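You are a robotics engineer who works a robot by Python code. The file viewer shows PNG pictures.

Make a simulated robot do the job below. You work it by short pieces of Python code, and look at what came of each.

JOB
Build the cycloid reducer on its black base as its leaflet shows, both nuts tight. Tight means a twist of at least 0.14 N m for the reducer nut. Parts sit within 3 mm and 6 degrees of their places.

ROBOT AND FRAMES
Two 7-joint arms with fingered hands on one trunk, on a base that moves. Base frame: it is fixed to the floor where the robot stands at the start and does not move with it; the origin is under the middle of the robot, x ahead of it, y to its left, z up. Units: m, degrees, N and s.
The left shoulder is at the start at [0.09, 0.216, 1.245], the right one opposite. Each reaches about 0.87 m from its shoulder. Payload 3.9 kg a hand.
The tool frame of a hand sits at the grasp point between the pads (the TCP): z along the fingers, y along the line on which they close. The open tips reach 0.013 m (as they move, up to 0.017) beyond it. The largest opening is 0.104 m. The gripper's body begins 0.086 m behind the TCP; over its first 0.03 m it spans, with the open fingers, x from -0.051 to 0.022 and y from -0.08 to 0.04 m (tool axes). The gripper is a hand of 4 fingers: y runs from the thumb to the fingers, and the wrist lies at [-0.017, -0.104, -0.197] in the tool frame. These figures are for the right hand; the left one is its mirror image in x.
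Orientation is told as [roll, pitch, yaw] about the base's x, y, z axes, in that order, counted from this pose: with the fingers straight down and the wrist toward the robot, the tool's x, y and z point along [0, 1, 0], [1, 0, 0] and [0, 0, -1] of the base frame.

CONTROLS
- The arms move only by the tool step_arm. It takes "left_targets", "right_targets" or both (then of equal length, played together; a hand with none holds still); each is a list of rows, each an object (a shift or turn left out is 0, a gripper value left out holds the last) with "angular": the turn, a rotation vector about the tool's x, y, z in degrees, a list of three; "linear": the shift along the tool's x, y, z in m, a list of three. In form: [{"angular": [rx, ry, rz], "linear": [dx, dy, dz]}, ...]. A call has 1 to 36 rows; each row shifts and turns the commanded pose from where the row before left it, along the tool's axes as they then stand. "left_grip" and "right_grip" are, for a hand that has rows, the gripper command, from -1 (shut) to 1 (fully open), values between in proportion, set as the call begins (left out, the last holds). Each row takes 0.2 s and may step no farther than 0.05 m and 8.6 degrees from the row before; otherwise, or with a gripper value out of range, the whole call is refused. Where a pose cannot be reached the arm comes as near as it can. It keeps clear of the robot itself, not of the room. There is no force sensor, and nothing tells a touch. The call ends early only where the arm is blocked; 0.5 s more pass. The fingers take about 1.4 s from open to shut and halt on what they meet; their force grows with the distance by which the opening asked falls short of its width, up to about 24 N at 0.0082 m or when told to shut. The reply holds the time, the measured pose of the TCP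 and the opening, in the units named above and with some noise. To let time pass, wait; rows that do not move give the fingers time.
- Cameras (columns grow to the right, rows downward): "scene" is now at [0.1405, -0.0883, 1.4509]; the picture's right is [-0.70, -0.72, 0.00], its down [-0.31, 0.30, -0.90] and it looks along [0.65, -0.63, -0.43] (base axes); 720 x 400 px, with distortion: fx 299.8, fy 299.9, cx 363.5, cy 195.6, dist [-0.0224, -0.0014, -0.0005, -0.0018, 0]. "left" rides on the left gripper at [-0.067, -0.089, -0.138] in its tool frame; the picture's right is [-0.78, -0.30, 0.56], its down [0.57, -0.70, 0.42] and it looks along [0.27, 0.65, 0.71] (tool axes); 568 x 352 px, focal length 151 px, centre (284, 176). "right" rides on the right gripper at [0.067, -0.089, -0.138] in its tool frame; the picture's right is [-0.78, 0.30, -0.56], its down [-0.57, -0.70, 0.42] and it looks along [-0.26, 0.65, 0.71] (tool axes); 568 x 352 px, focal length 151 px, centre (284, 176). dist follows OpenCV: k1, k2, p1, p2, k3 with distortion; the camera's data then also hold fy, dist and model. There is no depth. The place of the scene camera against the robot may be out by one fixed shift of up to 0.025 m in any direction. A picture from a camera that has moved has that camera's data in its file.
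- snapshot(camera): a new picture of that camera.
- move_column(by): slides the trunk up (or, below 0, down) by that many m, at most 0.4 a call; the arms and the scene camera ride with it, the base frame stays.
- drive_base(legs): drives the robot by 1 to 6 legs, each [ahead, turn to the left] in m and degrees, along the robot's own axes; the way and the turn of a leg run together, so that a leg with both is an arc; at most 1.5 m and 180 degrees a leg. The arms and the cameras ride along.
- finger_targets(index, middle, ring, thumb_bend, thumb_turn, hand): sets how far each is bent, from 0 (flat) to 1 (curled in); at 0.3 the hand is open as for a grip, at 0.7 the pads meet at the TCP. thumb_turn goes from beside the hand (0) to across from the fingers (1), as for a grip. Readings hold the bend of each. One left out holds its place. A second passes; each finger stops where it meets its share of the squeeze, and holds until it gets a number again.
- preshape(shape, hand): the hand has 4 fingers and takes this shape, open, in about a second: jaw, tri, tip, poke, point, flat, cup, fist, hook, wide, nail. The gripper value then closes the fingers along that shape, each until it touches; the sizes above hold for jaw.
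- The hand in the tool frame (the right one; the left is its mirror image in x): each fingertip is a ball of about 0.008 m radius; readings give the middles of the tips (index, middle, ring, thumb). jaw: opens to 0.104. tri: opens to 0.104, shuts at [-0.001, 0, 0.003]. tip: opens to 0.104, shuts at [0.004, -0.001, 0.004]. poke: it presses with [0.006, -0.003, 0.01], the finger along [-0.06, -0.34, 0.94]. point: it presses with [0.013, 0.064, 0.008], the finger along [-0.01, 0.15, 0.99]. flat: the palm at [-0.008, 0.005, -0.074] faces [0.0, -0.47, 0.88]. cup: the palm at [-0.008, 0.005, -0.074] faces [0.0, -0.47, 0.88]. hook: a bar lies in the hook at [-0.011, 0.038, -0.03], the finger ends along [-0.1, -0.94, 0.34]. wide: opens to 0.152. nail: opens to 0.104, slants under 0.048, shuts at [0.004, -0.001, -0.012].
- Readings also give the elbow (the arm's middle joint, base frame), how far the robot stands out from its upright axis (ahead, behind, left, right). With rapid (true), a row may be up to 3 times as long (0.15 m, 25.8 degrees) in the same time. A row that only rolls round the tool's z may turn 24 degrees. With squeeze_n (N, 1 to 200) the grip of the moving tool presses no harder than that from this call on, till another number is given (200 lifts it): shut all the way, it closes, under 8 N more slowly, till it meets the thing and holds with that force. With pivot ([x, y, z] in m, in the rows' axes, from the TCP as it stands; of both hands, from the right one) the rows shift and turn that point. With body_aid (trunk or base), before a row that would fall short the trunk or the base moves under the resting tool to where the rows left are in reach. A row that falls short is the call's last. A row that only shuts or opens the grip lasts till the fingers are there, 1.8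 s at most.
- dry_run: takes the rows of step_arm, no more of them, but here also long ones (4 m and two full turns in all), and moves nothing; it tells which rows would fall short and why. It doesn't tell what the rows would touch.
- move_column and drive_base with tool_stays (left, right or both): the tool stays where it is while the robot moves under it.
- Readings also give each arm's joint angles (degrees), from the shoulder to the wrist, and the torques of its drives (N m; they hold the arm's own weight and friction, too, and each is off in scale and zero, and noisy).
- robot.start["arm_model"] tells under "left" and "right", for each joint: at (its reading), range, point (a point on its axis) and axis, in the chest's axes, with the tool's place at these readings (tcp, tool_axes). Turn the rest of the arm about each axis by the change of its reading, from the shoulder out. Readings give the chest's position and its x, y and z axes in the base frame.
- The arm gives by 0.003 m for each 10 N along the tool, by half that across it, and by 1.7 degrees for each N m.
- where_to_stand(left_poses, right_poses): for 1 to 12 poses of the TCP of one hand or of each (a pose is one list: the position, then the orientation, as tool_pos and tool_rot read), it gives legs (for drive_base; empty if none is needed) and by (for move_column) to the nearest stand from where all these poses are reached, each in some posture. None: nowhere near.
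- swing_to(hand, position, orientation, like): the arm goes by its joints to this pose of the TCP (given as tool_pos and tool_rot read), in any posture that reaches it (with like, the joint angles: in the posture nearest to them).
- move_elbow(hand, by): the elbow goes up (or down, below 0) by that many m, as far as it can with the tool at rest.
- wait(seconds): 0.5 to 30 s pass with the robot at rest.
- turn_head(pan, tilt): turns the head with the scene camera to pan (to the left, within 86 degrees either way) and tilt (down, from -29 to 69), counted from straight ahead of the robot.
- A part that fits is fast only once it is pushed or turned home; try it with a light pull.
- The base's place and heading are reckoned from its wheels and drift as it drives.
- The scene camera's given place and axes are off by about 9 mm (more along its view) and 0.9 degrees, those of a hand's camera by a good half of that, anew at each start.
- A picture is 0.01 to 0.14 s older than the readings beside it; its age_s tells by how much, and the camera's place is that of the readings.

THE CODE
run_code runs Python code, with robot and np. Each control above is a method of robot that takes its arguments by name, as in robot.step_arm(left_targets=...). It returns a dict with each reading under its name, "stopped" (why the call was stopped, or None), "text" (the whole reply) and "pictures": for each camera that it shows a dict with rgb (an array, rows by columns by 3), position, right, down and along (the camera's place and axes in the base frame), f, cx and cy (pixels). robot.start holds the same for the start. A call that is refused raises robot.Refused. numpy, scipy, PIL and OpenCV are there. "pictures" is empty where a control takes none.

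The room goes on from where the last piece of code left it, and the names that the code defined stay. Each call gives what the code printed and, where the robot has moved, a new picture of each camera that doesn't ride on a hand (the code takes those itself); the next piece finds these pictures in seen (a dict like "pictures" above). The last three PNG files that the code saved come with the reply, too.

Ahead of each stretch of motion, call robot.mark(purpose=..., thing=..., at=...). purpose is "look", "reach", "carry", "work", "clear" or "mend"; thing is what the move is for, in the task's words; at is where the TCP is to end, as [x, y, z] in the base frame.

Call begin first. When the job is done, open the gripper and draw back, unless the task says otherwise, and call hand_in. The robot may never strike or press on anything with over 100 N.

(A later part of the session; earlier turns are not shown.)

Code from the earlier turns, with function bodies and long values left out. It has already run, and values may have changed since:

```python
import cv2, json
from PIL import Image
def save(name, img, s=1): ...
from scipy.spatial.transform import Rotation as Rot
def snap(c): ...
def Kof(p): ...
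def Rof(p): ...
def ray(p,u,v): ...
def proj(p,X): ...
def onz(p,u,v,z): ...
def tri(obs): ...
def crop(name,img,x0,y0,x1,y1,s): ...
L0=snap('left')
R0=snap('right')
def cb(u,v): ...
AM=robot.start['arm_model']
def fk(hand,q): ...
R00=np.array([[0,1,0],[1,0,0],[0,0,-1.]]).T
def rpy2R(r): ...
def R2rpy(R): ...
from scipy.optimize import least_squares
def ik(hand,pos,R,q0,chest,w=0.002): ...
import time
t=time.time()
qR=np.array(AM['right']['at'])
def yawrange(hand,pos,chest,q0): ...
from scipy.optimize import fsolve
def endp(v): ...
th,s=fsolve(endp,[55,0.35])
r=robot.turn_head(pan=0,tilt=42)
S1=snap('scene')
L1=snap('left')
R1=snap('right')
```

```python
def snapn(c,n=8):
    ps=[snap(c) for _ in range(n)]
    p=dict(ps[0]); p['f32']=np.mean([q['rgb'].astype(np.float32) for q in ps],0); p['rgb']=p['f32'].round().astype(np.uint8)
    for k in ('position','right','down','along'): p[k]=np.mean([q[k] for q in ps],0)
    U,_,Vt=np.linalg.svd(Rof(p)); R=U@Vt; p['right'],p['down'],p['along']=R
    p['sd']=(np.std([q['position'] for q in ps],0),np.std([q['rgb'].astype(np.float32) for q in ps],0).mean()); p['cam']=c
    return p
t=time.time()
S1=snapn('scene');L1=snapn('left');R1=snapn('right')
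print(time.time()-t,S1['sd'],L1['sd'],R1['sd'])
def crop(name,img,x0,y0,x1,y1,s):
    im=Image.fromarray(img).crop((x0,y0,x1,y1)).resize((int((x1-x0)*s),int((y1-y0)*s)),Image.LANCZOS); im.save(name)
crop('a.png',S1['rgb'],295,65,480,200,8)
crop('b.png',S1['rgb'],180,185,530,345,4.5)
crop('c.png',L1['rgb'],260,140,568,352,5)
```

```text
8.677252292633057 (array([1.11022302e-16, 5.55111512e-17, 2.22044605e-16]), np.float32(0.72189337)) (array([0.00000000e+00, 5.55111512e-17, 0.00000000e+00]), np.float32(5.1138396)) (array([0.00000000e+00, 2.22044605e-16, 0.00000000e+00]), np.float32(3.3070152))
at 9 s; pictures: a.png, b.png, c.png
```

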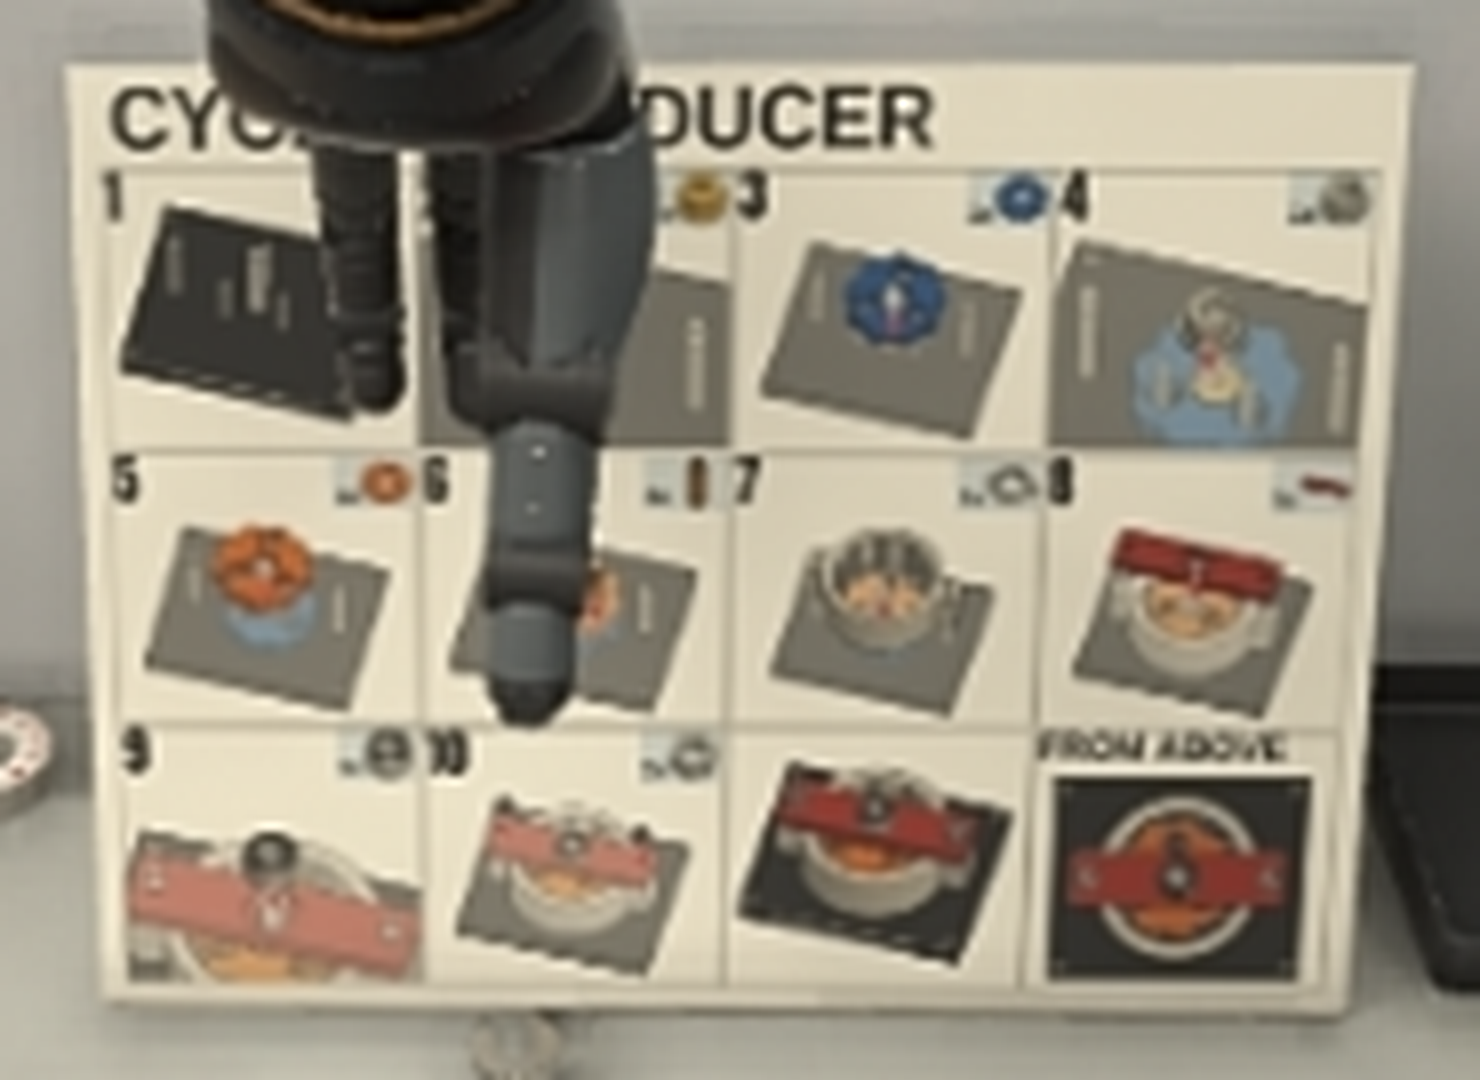

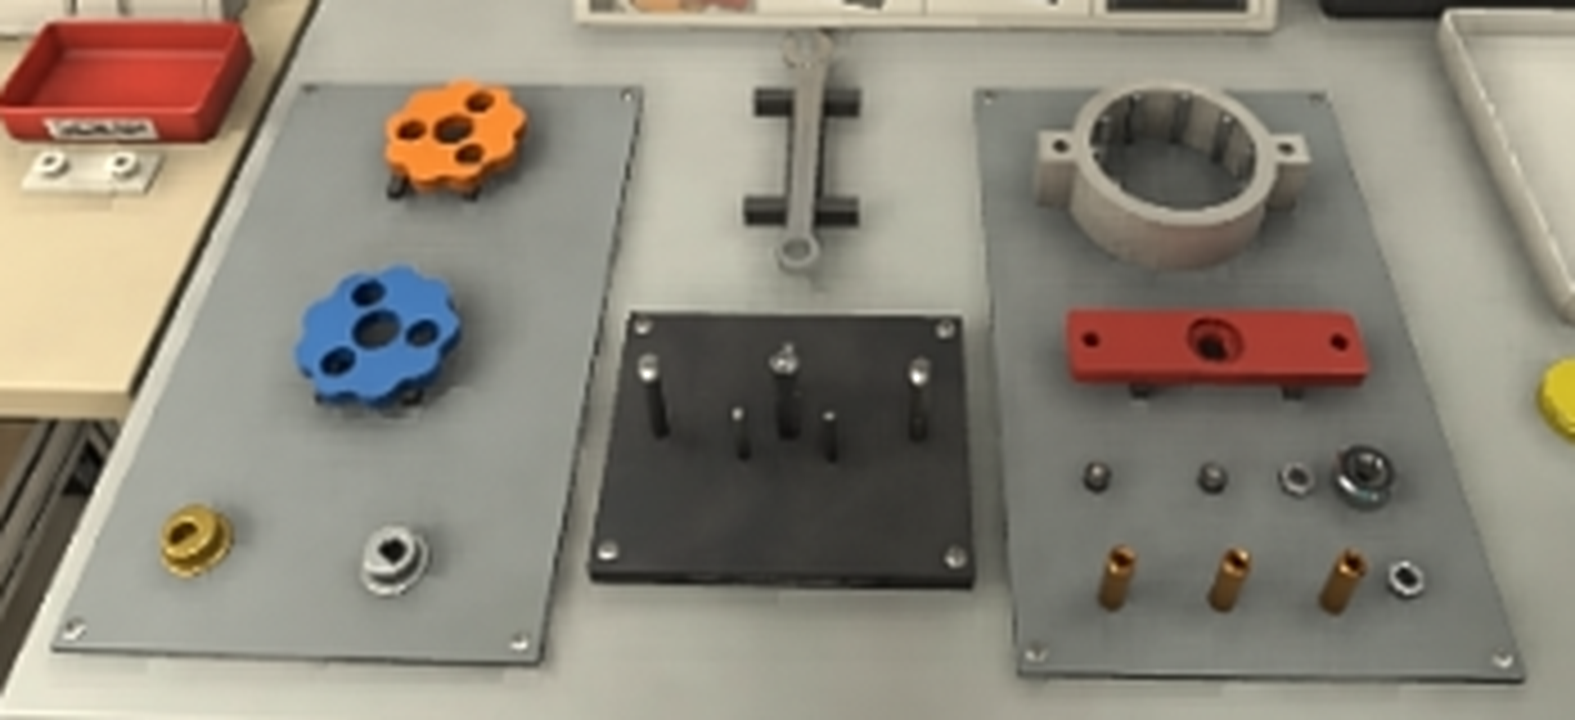

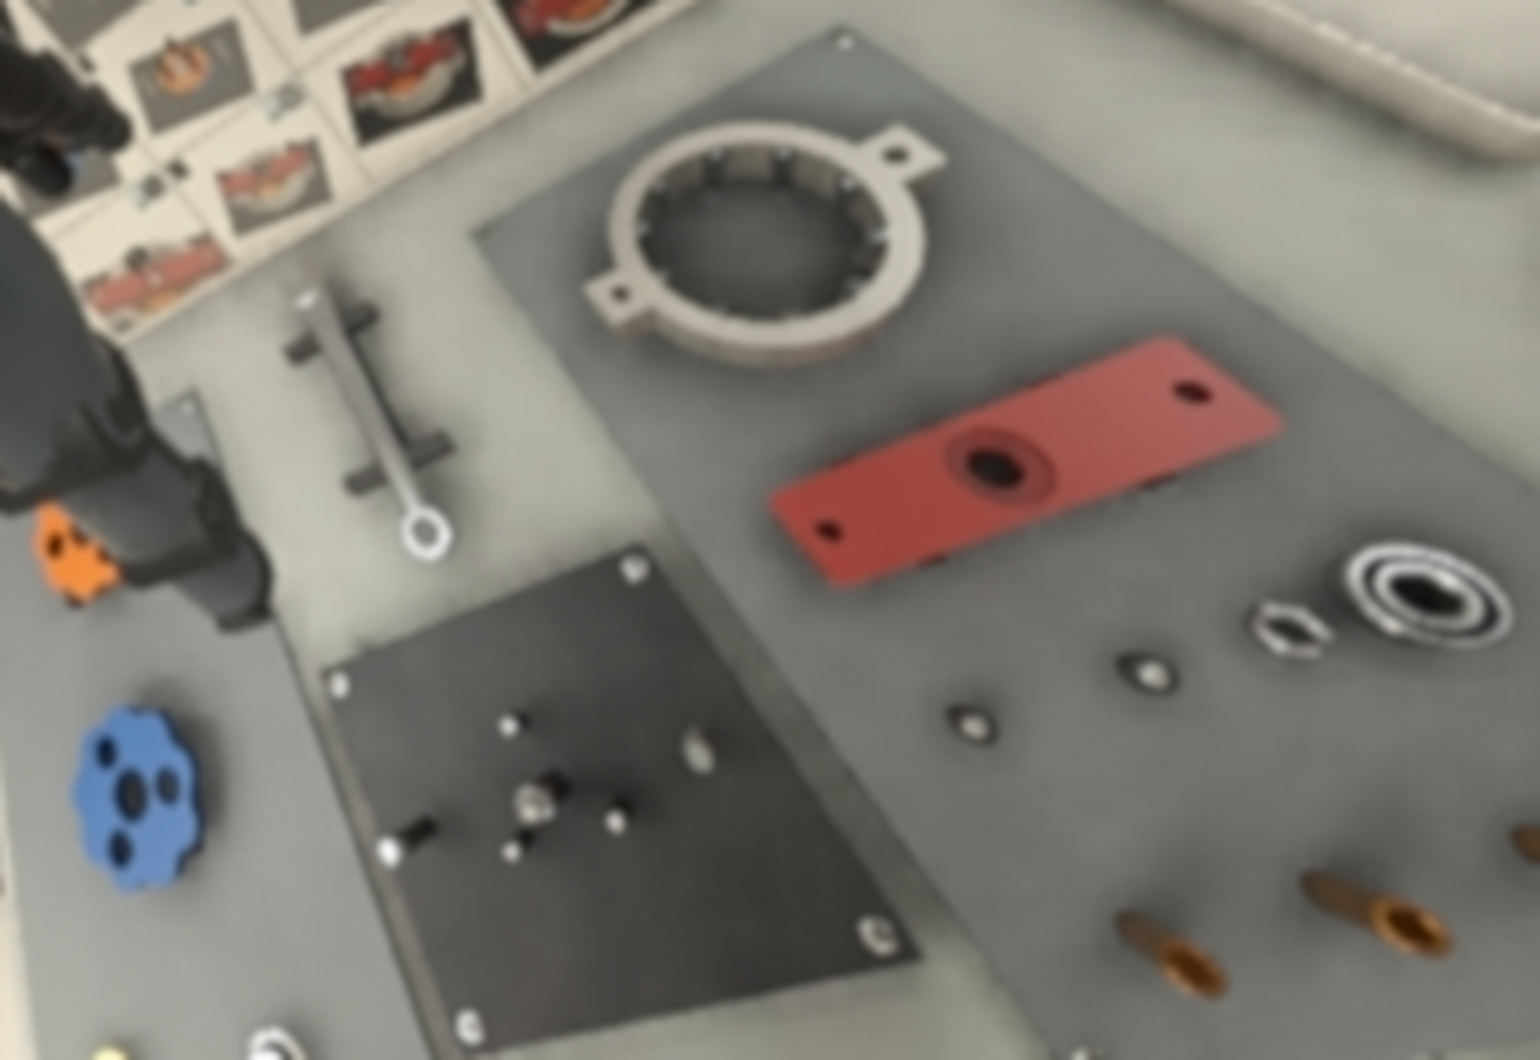

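```python
r=robot.snapshot(camera='right'); print(r.keys()); print(r['text'])
for h,P,P0 in (('left',L1,L0),('right',R1,R0)):
    R=rpy2R(robot.start[h+'_tool_rot']); 
    print(h,(R.T@(P0['position']-np.array(robot.start[h+'_tool_pos']))).round(4),(Rof(P0)@R).round(4))
    print(P['position'],Rof(P).round(4))
print(S1['position'],Rof(S1))
print([m for m in dir(robot) if not m.startswith('_')])
```

```text
dict_keys(['stopped', 'text', 'taken', 'pictures'])
taken
left [-0.0676 -0.0894 -0.1389] [[-0.7758 -0.2962  0.5572]
 [ 0.573  -0.7003  0.4256]
 [ 0.2641  0.6494  0.7131]]
[ 0.846  -0.4911  1.2861] [[-0.3207 -0.7653 -0.5581]
 [-0.6836  0.5949 -0.4229]
 [ 0.6557  0.2458 -0.7139]]
right [ 0.068  -0.0885 -0.1382] [[-0.7763  0.2962 -0.5565]
 [-0.5721 -0.7017  0.4247]
 [-0.2648  0.6481  0.7141]]
[ 0.6184 -0.8169  1.2991] [[ 0.2716 -0.785   0.5568]
 [-0.72   -0.5496 -0.4236]
 [ 0.6386 -0.2859 -0.7145]]
[ 0.494  -0.4142  1.4164] [[-3.34941994e-02 -9.99438905e-01 -1.15868297e-04]
 [-6.68643370e-01  2.24944142e-02 -7.43242925e-01]
 [ 7.42828501e-01 -2.48168522e-02 -6.69021630e-01]]
['Refused', 'start']
at 9 s; pictures: none, as the robot has not moved
```

```python
crop('a.png',R1['rgb'],0,0,240,220,6)
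def cS(u,v): return (180+u/4.5-0.5,185+v/4.5-0.5)
def cL(u,v): return (260+u/5-0.5,140+v/5-0.5)
F={'bsBL':((643,327),(339,684)),'bsBR':((945,328),(634,569)),'bsFL':((608,550),(470,1026)),'bsFR':((956,556),(877,935)),
'studL':((649,365),(391,850)),'studR':((919,370),(697,750)),'shaft':((785,360),(534,803)),'pinL':((737,412),(512,852)),'pinR':((829,415),(616,821)),'pinB':((787,348),(510,725)),
'mRBR':((1317,97),(846,41)),'mLBR':((628,95),(188,407)),'barL':((1091,340),(828,530)),'barR':((1339,342),(1191,392)),'ringL':((1059,146),(620,294)),'ringR':((1286,148),(896,155)),
'bush1':((1122,556),(1192,971)),'bush2':((1237,558),(1411,927)),'peg1':((1097,470),(974,725)),'peg2':((1213,472),(1152,674)),'nut1':((1297,477),(1291,630)),'bear':((1366,466),(1428,595)),'blue':((377,329),(131,795)),'wr':((797,251),(426,533))}
for k,(a,b) in F.items():
    X,e=tri([(S1,*cS(*a)),(L1,*cL(*b))]); print(k,X.round(4),e)
```

```text
bsBL [ 0.8849 -0.3421  0.8872] [0.0034, 0.0034]
bsBR [ 0.872  -0.4816  0.8998] [0.0001, 0.0001]
bsFL [ 0.7749 -0.3332  0.8831] [0.0019, 0.0019]
bsFR [ 0.7647 -0.475   0.8903] [0.0012, 0.0012]
studL [ 0.8296 -0.3522  0.9357] [0.0027, 0.0027]
studR [ 0.8218 -0.4641  0.9396] [0.0008, 0.0008]
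shaft [ 0.826  -0.4092  0.9425] [0.002, 0.002]
pinL [ 0.8157 -0.3885  0.9207] [0.0022, 0.0022]
pinR [ 0.8127 -0.4267  0.9216] [0.0014, 0.0014]
pinB [ 0.8465 -0.4104  0.922 ] [0.0025, 0.0025]
mRBR [ 0.9948 -0.6839  0.9221] [0.0055, 0.0055]
mLBR [ 1.0385 -0.326   0.8906] [0.0064, 0.0064]
barL [ 0.8565 -0.5444  0.9089] [0.0017, 0.0017]
barR [ 0.8482 -0.6522  0.9114] [0.0052, 0.0052]
ringL [ 0.9502 -0.543   0.9386] [0.0, 0.0]
ringR [ 0.9417 -0.6485  0.9406] [0.0046, 0.0046]
bush1 [ 0.7482 -0.5351  0.9176] [0.0029, 0.0029]
bush2 [ 0.7451 -0.5788  0.918 ] [0.0039, 0.0039]
peg1 [ 0.7987 -0.5382  0.8956] [0.002, 0.002]
peg2 [ 0.7949 -0.586   0.8969] [0.0035, 0.0035]
nut1 [ 0.7925 -0.6215  0.8939] [0.0045, 0.0045]
bear [ 0.7905 -0.6476  0.9035] [0.0053, 0.0053]
blue [ 0.884  -0.2176  0.89  ] [0.0047, 0.0047]
wr [ 0.9177 -0.4158  0.9018] [0.0028, 0.0028]
at 9 s; pictures: a.png
```

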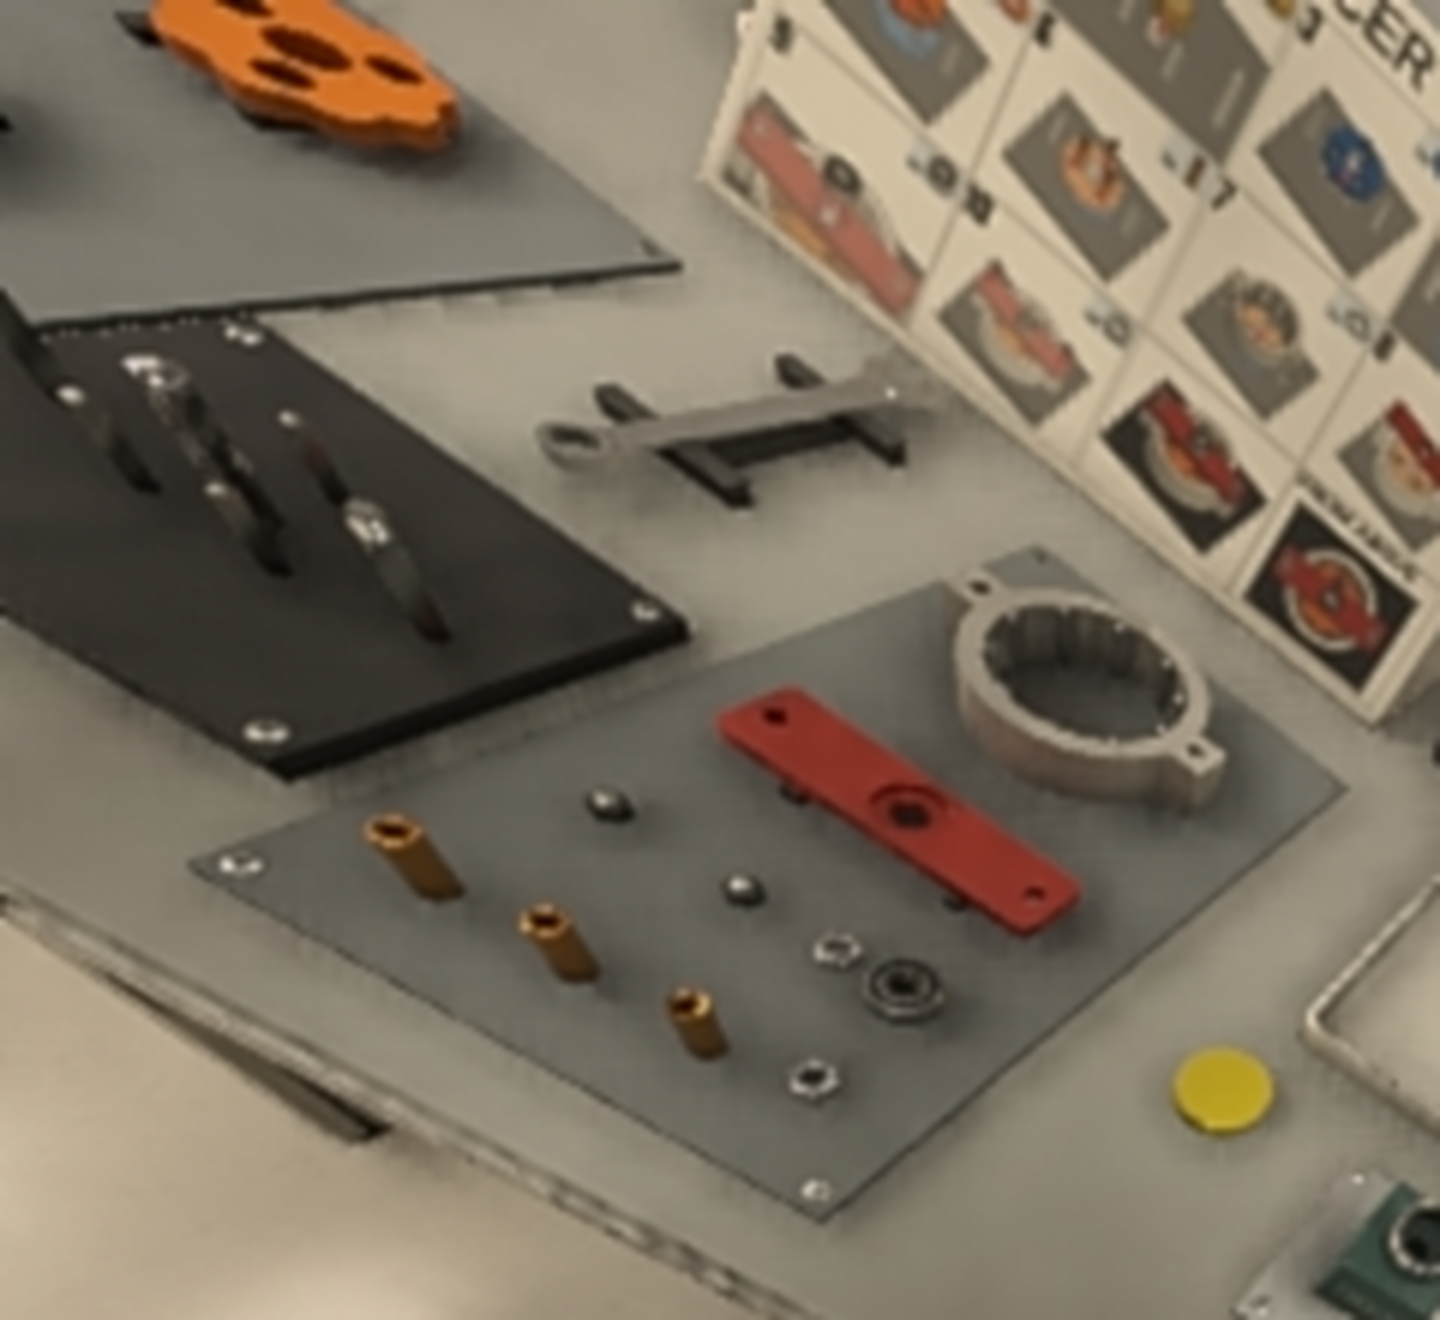

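```python
def cR(u,v): return (u/6-0.5,v/6-0.5)
PICS={'S1':S1,'L1':L1,'R1':R1}
OBS=[]  # (pic, point, u, v, sigma)
def add(pic,conv,d,s=0.4):
    for k,(u,v) in d.items():
        a,b=conv(u,v); OBS[:]=[o for o in OBS if not (o[0]==pic and o[1]==k)]; OBS.append((pic,k,a,b,s))
add('S1',cS,{k:v[0] for k,v in F.items()}); add('L1',cL,{k:v[1] for k,v in F.items()})
add('S1',cS,{'mRFL':(1036,654),'mRFR':(1503,660),'mRBL':(990,97),'mLFL':(73,630),'mLFR':(519,641),'mLBL':(310,91),'bush3':(1351,560),'nut2':(1406,577),'orange':(454,130),
 'cRFR':(1523,678),'cRFL':(1019,671),'cRBL':(976,89),'cRBR':(1331,89),'cLBR':(642,86),'cbFR':(973,575),'cbBR':(961,316),'cbBL':(630,313),'cbFL':(591,567)})
add('L1',cL,{'cRBL':(472,235),'cRBR':(843,24),'cLBR':(195,390),'cbFR':(922,957),'cbBR':(641,542),'cbBL':(323,670)})
add('R1',cR,{'bsBL':(243,332),'bsBR':(646,611),'bsFR':(266,732),'studR':(366,520),'shaft':(152,370),'pinL':(71,394),'pinR':(217,491),'pinB':(289,418),'mRFL':(241,863),'mRFR':(816,1190),'mRBL':(1041,555),'mLBR':(650,247),
 'barL':(775,716),'barR':(1033,893),'ringL':(979,587),'ringR':(1196,750),'bush1':(393,831),'bush2':(544,919),'bush3':(688,1003),'peg1':(604,801),'peg2':(740,886),'nut1':(837,948),'nut2':(813,1077),'bear':(902,984),'wr':(570,437),'orange':(310,49),
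 'cRFR':(822,1219),'cRFL':(189,862),'cRBL':(1040,544),'cRBR':(1347,788),'cLBR':(681,262),'cbFR':(288,762),'cbBR':(688,618)})
OFF={'scene':np.zeros(6),'left':np.zeros(6),'right':np.zeros(6)}
def corr(p,off=None):
    o=(off or OFF)[p['cam']]; R=Rof(p); q=dict(p)
    q['position']=np.array(p['position'])+R.T@o[:3]
    R2=Rot.from_rotvec(o[3:6]).as_matrix()@R; q['right'],q['down'],q['along']=R2
    return q
def projf(p,X):
    c=(np.atleast_2d(X)-p['position'])@Rof(p).T; x=c[:,0]/c[:,2];y=c[:,1]/c[:,2]
    d=p.get('dist',None)
    if d is not None:
        r2=x*x+y*y; k=1+d[0]*r2+d[1]*r2*r2+d[4]*r2**3
        x,y=x*k+2*d[2]*x*y+d[3]*(r2+2*x*x), y*k+d[2]*(r2+2*y*y)+2*d[3]*x*y
    return np.c_[p['f']*x+p['cx'],p.get('fy',p['f'])*y+p['cy']]
GROUPS=[['mRFL','mRFR','mRBL','mRBR','mLBR','mLFL','mLFR','mLBL'],['cRFR','cRFL','cRBL','cRBR','cLBR'],['bsBL','bsBR','bsFL','bsFR'],['cbFR','cbBR','cbBL','cbFL'],['pinL','pinR','pinB'],['studL','studR'],['bush1','bush2','bush3'],['barL','barR'],['ringL','ringR']]
PT={}
def bundle(verbose=True):
    names=sorted({o[1] for o in OBS}); ing={n for g in GROUPS for n in g}
    names=[n for n in names if sum(o[1]==n for o in OBS)>1 or n in ing]; ix={n:i for i,n in enumerate(names)}
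    X0=[]
    for n in names:
        ob=[(corr(PICS[o[0]]),o[2],o[3]) for o in OBS if o[1]==n]
        X0.append(PT[n] if n in PT else (tri(ob)[0] if len(ob)>1 else onz(*ob[0],0.87)))
    cams=['scene','left','right']; sig={'scene':[.015]*3+[.012]*3,'left':[.004]*3+[.007]*3,'right':[.004]*3+[.007]*3}
    by={}
    for o in OBS:
        if o[1] in ix: by.setdefault(o[0],[]).append(o)
    def res(x,det=False):
        off={c:x[6*i:6*i+6] for i,c in enumerate(cams)}; X=x[18:].reshape(-1,3); out=[];D=[]
        for pic,os_ in by.items():
            uv=projf(corr(PICS[pic],off),X[[ix[o[1]] for o in os_]]); e=uv-np.array([o[2:4] for o in os_])
            out.append((e/np.array([o[4] for o in os_])[:,None]).ravel()); D+=[(pic,o[1],ee.round(2)) for o,ee in zip(os_,e)]
        for c in cams: out.append(off[c]/sig[c])
        for g in GROUPS:
            z=np.array([X[ix[n],2] for n in g if n in ix]); out.append((z-z.mean())/0.0002)
        return D if det else np.concatenate(out)
    s=least_squares(res,np.r_[np.concatenate([OFF[c] for c in cams]),np.ravel(X0)],loss='soft_l1',f_scale=2,x_scale=0.001)
    for i,c in enumerate(cams): OFF[c]=s.x[6*i:6*i+6]
    for n in names: PT[n]=s.x[18:].reshape(-1,3)[ix[n]]
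    D=res(s.x,True)
    if verbose:
        for c in cams: print(c,(OFF[c][:3]*1000).round(1),np.degrees(OFF[c][3:]).round(2))
        for pic in by: print(pic,'rms',np.sqrt(np.mean([d[2]**2 for d in D if d[0]==pic])).round(2),[(d[1],tuple(d[2])) for d in D if d[0]==pic and np.abs(d[2]).max()>1])
    return s
s=bundle()
for n in PT: print(n,PT[n].round(4))
```

```text
scene [ 0.5 11.8 14. ] [ 0.71  0.11 -1.31]
left [-0.2  4.3 -0.5] [-0.46  0.44  0.26]
right [ 4.3 -1.7  0.7] [ 0.35 -0.04  0.03]
S1 rms 0.21 []
L1 rms 0.22 []
R1 rms 0.3 [('cbFR', (np.float64(-1.91), np.float64(0.07)))]
barL [ 0.8594 -0.5449  0.8727]
barR [ 0.8508 -0.6595  0.8727]
bear [ 0.7887 -0.6525  0.8687]
blue [ 0.8846 -0.2104  0.874 ]
bsBL [ 0.8868 -0.3345  0.8635]
bsBR [ 0.8763 -0.479   0.8634]
bsFL [ 0.7729 -0.3261  0.8635]
bsFR [ 0.7616 -0.4705  0.8635]
bush1 [ 0.7441 -0.5332  0.8904]
bush2 [ 0.7408 -0.5783  0.8904]
bush3 [ 0.7377 -0.6236  0.8903]
cLBR [ 1.0627 -0.3239  0.8534]
cRBL [ 1.0474 -0.517   0.8534]
cRBR [ 1.033  -0.7174  0.8534]
cRFL [ 0.7176 -0.4912  0.8534]
cRFR [ 0.7022 -0.6913  0.8533]
cbBL [ 0.8959 -0.3282  0.861 ]
cbBR [ 0.884  -0.4876  0.8611]
cbFL [ 0.7672 -0.319   0.861 ]
cbFR [ 0.7548 -0.4787  0.861 ]
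mLBL [ 1.0695 -0.1309  0.8555]
mLBR [ 1.0548 -0.3165  0.8555]
mLFL [ 0.7535 -0.1063  0.8555]
mLFR [ 0.7399 -0.2913  0.8555]
mRBL [ 1.0391 -0.5235  0.8555]
mRBR [ 1.0246 -0.7091  0.8555]
mRFL [ 0.7234 -0.4991  0.8555]
mRFR [ 0.7089 -0.6844  0.8555]
nut1 [ 0.7909 -0.6245  0.8603]
nut2 [ 0.7428 -0.6557  0.8606]
orange [ 1.0173 -0.2256  0.8713]
peg1 [ 0.7972 -0.5371  0.8637]
peg2 [ 0.7933 -0.5873  0.8637]
pinB [ 0.8468 -0.4045  0.8968]
pinL [ 0.8145 -0.382   0.8968]
pinR [ 0.8114 -0.4216  0.8968]
ringL [ 0.966  -0.5472  0.8906]
ringR [ 0.9572 -0.6626  0.8906]
shaft [ 0.8247 -0.4034  0.9195]
studL [ 0.8289 -0.3454  0.9141]
studR [ 0.8205 -0.4601  0.9141]
wr [ 0.9236 -0.4097  0.8697]
at 9 s; pictures: none, as the robot has not moved
```

```python
def h2(u,v): return (u/2-0.5,v/2-0.5)
def cA(u,v): return (295+u/8-0.5,65+v/8-0.5)
add('S1',cA,{'lfTR':(1416,64),'lfBR':(1346,1008),'lfBL':(103,1000),'lfTL':(67,66)},0.6)
add('L1',h2,{'lfTR':(702,45),'lfBR':(808,273)},0.7); add('R1',h2,{'lfTR':(557,94),'lfBR':(459,239),'lfBL':(233,59)},0.7)
GROUPS+= [['lfTR','lfTL'],['lfBR','lfBL']]
bundle()
for n in ('lfTR','lfBR','lfBL','lfTL'): print(n,PT[n].round(3))
print('brass',onz(corr(S1),*cS(195,532),0.866).round(4),'steel',onz(corr(S1),*cS(393,553),0.866).round(4))
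MR={'right':np.array([[-0.7763,0.2962,-0.5565],[-0.5721,-0.7017,0.4247],[-0.2648,0.6481,0.7141]])}
U,_,Vt=np.linalg.svd(MR['right']);MR['right']=U@Vt
MR['left']=np.diag([-1,1,1])@MR['right']@np.diag([-1,1,1])
MP={'right':np.array([0.067,-0.0886,-0.1384]),'left':np.array([-0.067,-0.0886,-0.1384])}
def toolpose(p):
    h=p['cam'];R=Rof(p).T@MR[h]; return np.array(p['position'])-R@MP[h],R
for P in (L1,R1):
    a,R=toolpose(P);print(a.round(4),R2rpy(R).round(2))
def vcam(h,pos,R):
    Rc=MR[h]@R.T; return corr({'cam':h,'position':np.array(pos)+R@MP[h],'right':Rc[0],'down':Rc[1],'along':Rc[2],'f':150.9,'cx':284.,'cy':176.})
# hand mask (right picture), rough polygon
HM=np.zeros((352,568),np.uint8)
cv2.fillPoly(HM,[np.array([[250,272],[255,250],[292,195],[280,168],[328,138],[430,183],[470,168],[568,163],[568,352],[438,352],[410,290],[340,225],[300,252]])],1)
LF=[PT['lfTL'],PT['lfTR'],PT['lfBR'],PT['lfBL']]
def lfpt(a,b): return (1-b)*((1-a)*LF[0]+a*LF[1])+b*((1-a)*LF[3]+a*LF[2])
nrm=np.cross(LF[1]-LF[0],LF[0]-LF[3]);nrm/=np.linalg.norm(nrm);print(nrm)
G=np.array([lfpt(a,b) for b in (0.27,0.55,0.85) for a in (0.14,0.38,0.62,0.86)])
ex=(LF[1]-LF[0]);ex/=np.linalg.norm(ex);ey=np.cross(nrm,ex)
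box=np.array([[x,y,z] for x in (-0.051,0.025) for y in (-0.069,0.075) for z in (-0.12,0.014)]+[[0.09,-0.1,-0.13]])
best=[];rng=np.random.default_rng(0)
for i in range(30000):
    pos=np.array([rng.uniform(.93,1.15),rng.uniform(-.85,-.45),rng.uniform(.95,1.2)]);rp=[rng.uniform(-35,35),rng.uniform(-35,35),rng.uniform(-40,60)];R=rpy2R(rp)
    B=pos+box@R.T
    if ((B-LF[0])@nrm).min()<0.04 or B[:,2].min()<0.95: continue
    if np.linalg.norm(pos+R@[-0.017,-0.104,-0.197]-[0.405,-0.63,1.221])>0.6: continue
    c=vcam('right',pos,R); uv=projf(c,G); dep=(G-c['position'])@c['along']
    ok=(dep>0)&(uv[:,0]>25)&(uv[:,0]<545)&(uv[:,1]>25)&(uv[:,1]<330)
    ok&=HM[np.clip(uv[:,1],0,351).astype(int),np.clip(uv[:,0],0,567).astype(int)]==0
    J=np.stack([projf(c,G+ex*.001)-uv,projf(c,G+ey*.001)-uv],2); sv=np.linalg.svd(J)[1][:,1]
    w=np.array([.5,3,1,3,1,1,1,1,1,1,1,2]); best.append(((np.minimum(sv,1.2)**.5*ok*w).sum(),pos.round(3),np.round(rp),(sv*ok).round(2)))
best.sort(key=lambda b:-b[0])
for b in best[:6]: print(b)
```

```text
scene [ 0.5 12.2 13.5] [ 0.68  0.14 -1.3 ]
left [-0.2  3.7 -0.4] [-0.31  0.44  0.17]
right [ 3.8 -1.6  0.5] [ 0.32 -0.01  0.01]
S1 rms 0.21 []
L1 rms 0.24 []
R1 rms 0.34 [('cbFR', (np.float64(-1.96), np.float64(0.07))), ('lfBR', (np.float64(-0.26), np.float64(1.28)))]
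lfTR [ 1.238 -0.715  1.116]
lfBR [ 1.089 -0.702  0.854]
lfBL [ 1.121 -0.28   0.854]
lfTL [ 1.273 -0.292  1.116]
brass [ 0.7887 -0.1493  0.866 ] steel [ 0.7749 -0.2359  0.866 ]
[ 0.9366 -0.4266  1.1478] [ 0.13  0.04 -1.8 ]
[ 0.7047 -0.8868  1.1607] [-0.04  0.05 -1.84]
[-0.86030058  0.07051258  0.50488701]
(np.float64(12.795826275127622), array([ 1.138, -0.645,  1.111]), array([-34., -25.,  42.]), array([0.41, 0.47, 0.55, 0.61, 0.48, 0.55, 0.64, 0.71, 0.57, 0.66, 0.75,
       0.84]))
(np.float64(12.661634561755765), array([ 1.127, -0.602,  1.14 ]), array([-21., -28.,  28.]), array([0.49, 0.52, 0.55, 0.55, 0.55, 0.59, 0.61, 0.61, 0.64, 0.67, 0.69,
       0.69]))
(np.float64(12.553300262955968), array([ 1.131, -0.647,  1.121]), array([-29., -26.,  38.]), array([0.41, 0.47, 0.53, 0.59, 0.48, 0.54, 0.61, 0.66, 0.55, 0.63, 0.7 ,
       0.77]))
(np.float64(12.536096427161189), array([ 1.022, -0.627,  0.998]), array([ 22.,   7., -26.]), array([0.75, 0.72, 0.7 , 0.64, 0.58, 0.57, 0.57, 0.55, 0.45, 0.45, 0.44,
       0.42]))
(np.float64(12.484741632482438), array([ 1.123, -0.639,  1.137]), array([-22., -15.,  23.]), array([0.58, 0.57, 0.55, 0.52, 0.62, 0.6 , 0.57, 0.54, 0.65, 0.63, 0.6 ,
       0.56]))
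(np.float64(12.475779898092386), array([ 1.136, -0.521,  1.114]), array([-14., -22.,  15.]), array([0.61, 0.58, 0.54, 0.48, 0.66, 0.62, 0.57, 0.51, 0.71, 0.66, 0.6 ,
       0.55]))
at 9 s; pictures: none, as the robot has not moved
```

```python
from scipy.interpolate import PchipInterpolator
CMD={'left':toolpose(L1),'right':toolpose(R1)}
def asR(r): 
    r=np.array(r,float)
    return r if r.shape==(3,3) else rpy2R([0,0,float(r)] if r.ndim==0 else r)
def path(h,wps,step=0.035,ang=7.5,n=None,ease=True):
    P=[CMD[h][0]]+[np.array(w[0],float) for w in wps]; Rs=[CMD[h][1]]
    for w in wps: Rs.append(asR(w[1]) if len(w)>1 and w[1] is not None else Rs[-1])
    rv=[Rot.from_matrix(Rs[i].T@Rs[i+1]).as_rotvec() for i in range(len(wps))]
    L=[max(np.linalg.norm(P[i+1]-P[i])/step,np.degrees(np.linalg.norm(rv[i]))/ang,1e-3) for i in range(len(wps))]
    s=np.r_[0,np.cumsum(L)]; f=PchipInterpolator(s,np.array(P)) 
    def at(x):
        i=min(np.searchsorted(s,x,side='right')-1,len(wps)-1); return f(x),Rs[i]@Rot.from_rotvec(rv[i]*(x-s[i])/L[i]).as_matrix()
    N=n or max(1,int(np.ceil(s[-1]+(1.5 if ease and s[-1]>2 else 0))))
    while True:
        w=np.ones(N)
        if ease and N>=4: w[0]=.5;w[-1]=.35;w[-2]=.75
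        xs=np.minimum(np.cumsum(w)/w.sum()*s[-1],s[-1]); poses=[at(x) for x in xs]; rows=torows(h,poses)
        if n or (max(np.linalg.norm(r['linear']) for r in rows)<0.049 and max(np.linalg.norm(r['angular']) for r in rows)<8.5): return poses
        N+=1
def torows(h,poses):
    p,R=CMD[h];rows=[]
    for p2,R2 in poses:
        rows.append({'linear':[float(x) for x in R.T@(p2-p)],'angular':[float(x) for x in np.degrees(Rot.from_matrix(R.T@R2).as_rotvec())]});p,R=p2,R2
    return rows
LAST={}
def brief(r,hs=('left','right')):
    LAST.update(r)
    print('t',r.get('time'),'stopped:',r['stopped'])
    for h in hs:
        print(h,'pos',r[h+'_tool_pos'],'rot',r[h+'_tool_rot'],'err mm',((np.array(r[h+'_tool_pos'])-CMD[h][0])*1000).round(1),'w',r[h+'_width'],'q',r[h+'_joint angles'])
def play(poses,dry=False,quiet=False,**kw):
    args={h+'_targets':torows(h,ps) for h,ps in poses.items()}
    if dry:
        print(len(list(args.values())[0]),'rows;',robot.dry_run(**args)['text']); return
    r=robot.step_arm(**args,**kw)
    for h,ps in poses.items(): CMD[h]=ps[-1]
    LAST.update(r)
    if not quiet or r['stopped']: brief(r,list(poses))
    return r
def go(left=None,right=None,dry=False,step=0.035,ang=7.5,ease=True,n=None,**kw):
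    W={h:w for h,w in (('left',left),('right',right)) if w is not None}
    N=n or max(len(path(h,w,step,ang,ease=ease)) for h,w in W.items())
    return play({h:path(h,w,step,ang,n=N,ease=ease) for h,w in W.items()},dry=dry,**kw)
wl=[([0.90,-0.22,1.02],-10),([0.865,-0.125,0.91],-10)]
wr=[([0.87,-0.56,1.03],0),([0.914,-0.475,0.915],0)]
go(left=wl,right=wr,dry=True)
```

```text
17 rows; every row is in reach
left fingertips at the last pose, as now bent (base frame): [[0.922, -0.148, 0.906], [0.927, -0.125, 0.905], [0.931, -0.101, 0.909], [0.807, -0.115, 0.908]]
right fingertips at the last pose, as now bent (base frame): [[0.974, -0.463, 0.915], [0.975, -0.486, 0.914], [0.975, -0.51, 0.918], [0.855, -0.475, 0.917]]
at 9 s; pictures: scene
```

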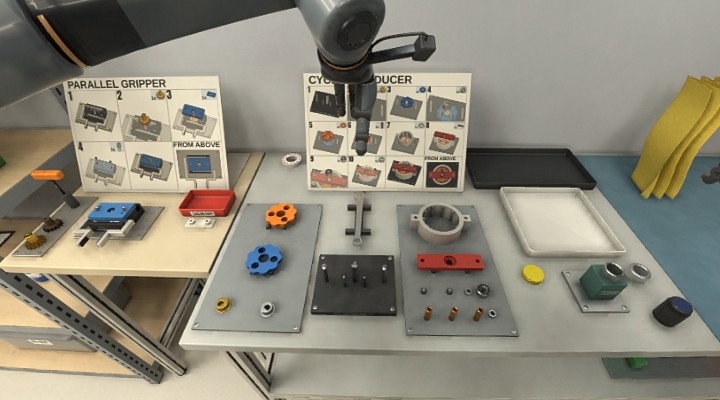

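```python
robot.mark(purpose='look',thing="the base's keyed shaft, the leaflet and the two cams",at=[0.914,-0.475,0.915])
r=go(left=wl,right=wr)
S2=snapn('scene',4);L2=snapn('left',12);R2=snapn('right',12)
PICS.update(S2=S2,L2=L2,R2=R2)
def chk(*Ps):
    for P in Ps:
        a,R=toolpose(P);h=P['cam'];print(h,'cam-derived',a.round(4),R2rpy(R).round(2),'minus cmd mm',((a-CMD[h][0])*1000).round(2),np.degrees(Rot.from_matrix(R@CMD[h][1].T).as_rotvec()).round(2))
chk(L2,R2)
save('l.png',L2['rgb'],2.5);save('r.png',R2['rgb'],2.5)
```

```text
t 13.1 stopped: None
left pos [0.8663, -0.1243, 0.9087] rot [0.1, 0.3, -10.0] err mm [ 1.3  0.7 -1.3] w 0.1036 q [62.6, 94.0, -83.5, 108.9, -109.9, 31.1, -144.1]
right pos [0.9146, -0.4754, 0.9168] rot [0.1, -0.2, -0.4] err mm [ 0.6 -0.4  1.8] w 0.1037 q [46.9, 41.1, -61.8, 108.9, 25.1, -78.4, 72.1]
left cam-derived [ 0.8655 -0.1238  0.9084] [ 0.17  0.21 -9.97] minus cmd mm [ 0.52  1.24 -1.63] [0.2  0.18 0.03]
right cam-derived [ 0.9157 -0.4744  0.9152] [-0.08 -0.09 -0.22] minus cmd mm [1.67 0.56 0.24] [-0.08 -0.09 -0.22]
at 13 s; pictures: scene, l.png, r.png
```

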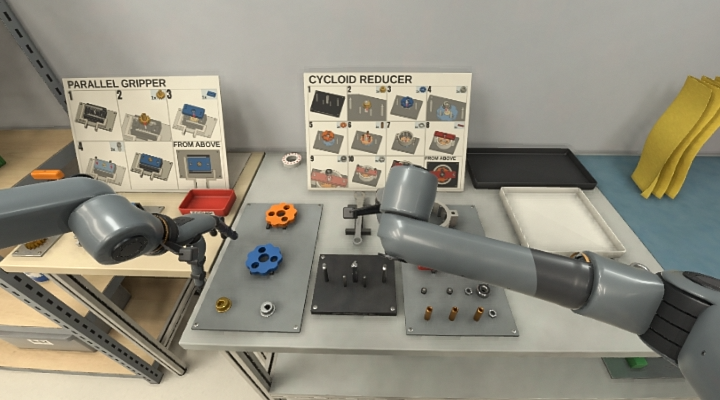

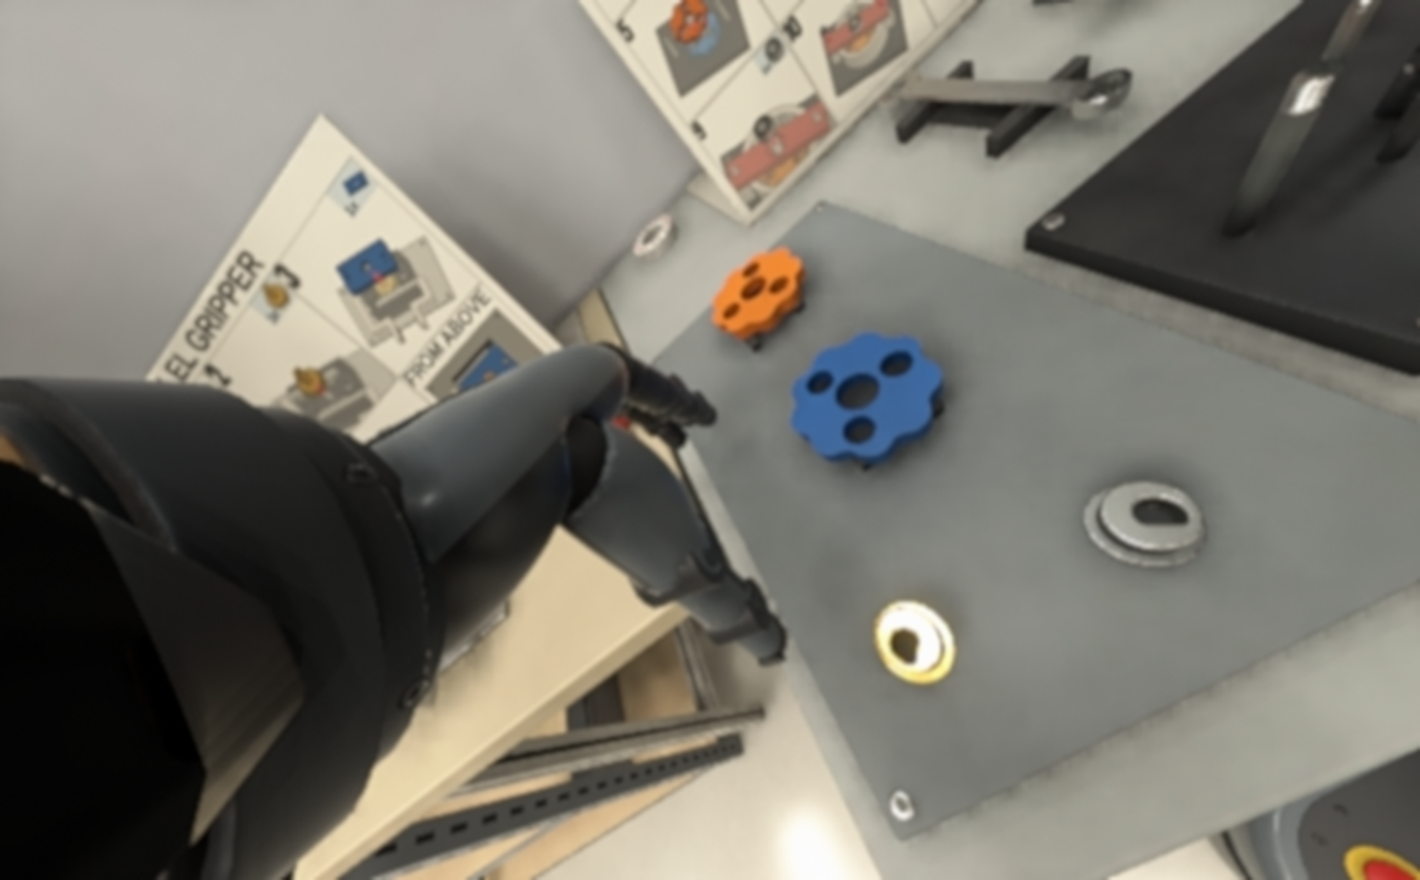

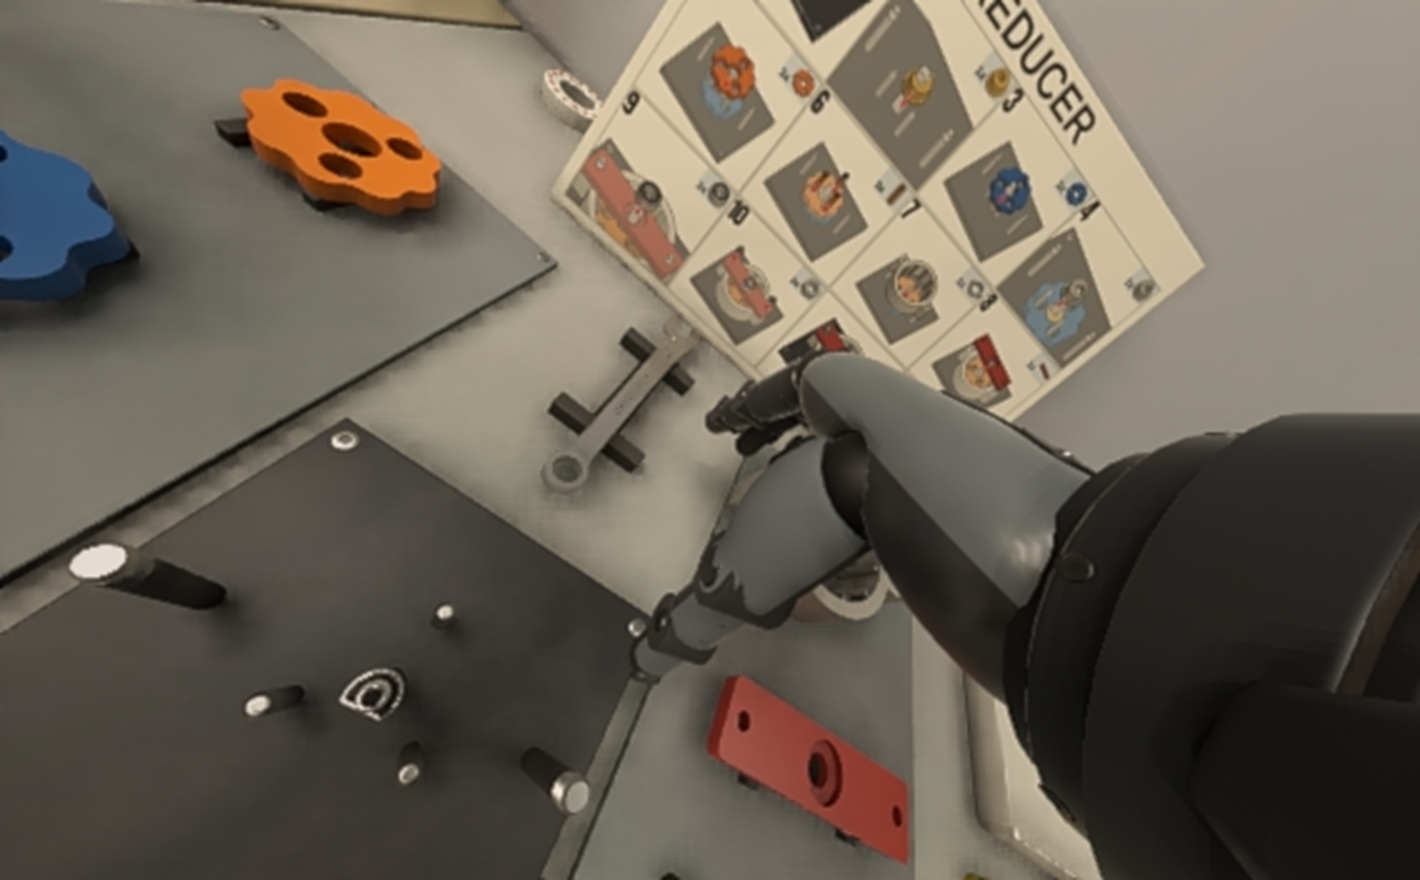

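```python
def sample(p,X,shape,raw=False):
    uv=projf(p if raw else corr(p),X).astype(np.float32)
    return cv2.remap(p['f32'] if 'f32' in p else p['rgb'].astype(np.float32),uv[:,0].reshape(shape),uv[:,1].reshape(shape),cv2.INTER_CUBIC)
def ortho(p,c,half,N=500,grid=0.005,gain=1.0,raw=False):
    t=(np.arange(N)+.5)/N*2*half-half; Y,X=np.meshgrid(-t,-t)
    P=np.c_[c[0]+X.ravel(),c[1]+Y.ravel(),np.full(N*N,c[2])]
    im=np.clip(255*(np.clip(sample(p,P,(N,N),raw),0,255)/255)**(1/gain),0,255).astype(np.uint8)
    if grid:
        k=int(half/grid)
        for i in range(-k,k+1):
            for j in range(-k,k+1):
                cv2.circle(im,(int(N/2+i*grid/half*N/2),int(N/2+j*grid/half*N/2)),3 if i==j==0 else 1,(0,255,0),-1)
    return im
def leaf(p,W=1500):
    H=int(W*0.3/0.424); a,b=np.meshgrid(np.linspace(-.02,1.02,W),np.linspace(-.02,1.02,H)); a=a.ravel()[:,None];b=b.ravel()[:,None]
    return np.clip(sample(p,lfpt(a,b),(H,W)),0,255).astype(np.uint8)
save('a.png',leaf(R2)); save('b.png',leaf(S2))
save('c.png',np.hstack([ortho(R2,[0.8247,-0.4034,0.915],0.02,gain=1.6),ortho(L2,[0.7887,-0.1493,0.864],0.02),ortho(L2,[0.7749,-0.2359,0.864],0.02)]))
```

```text
at 13 s; pictures: a.png, b.png, c.png
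```

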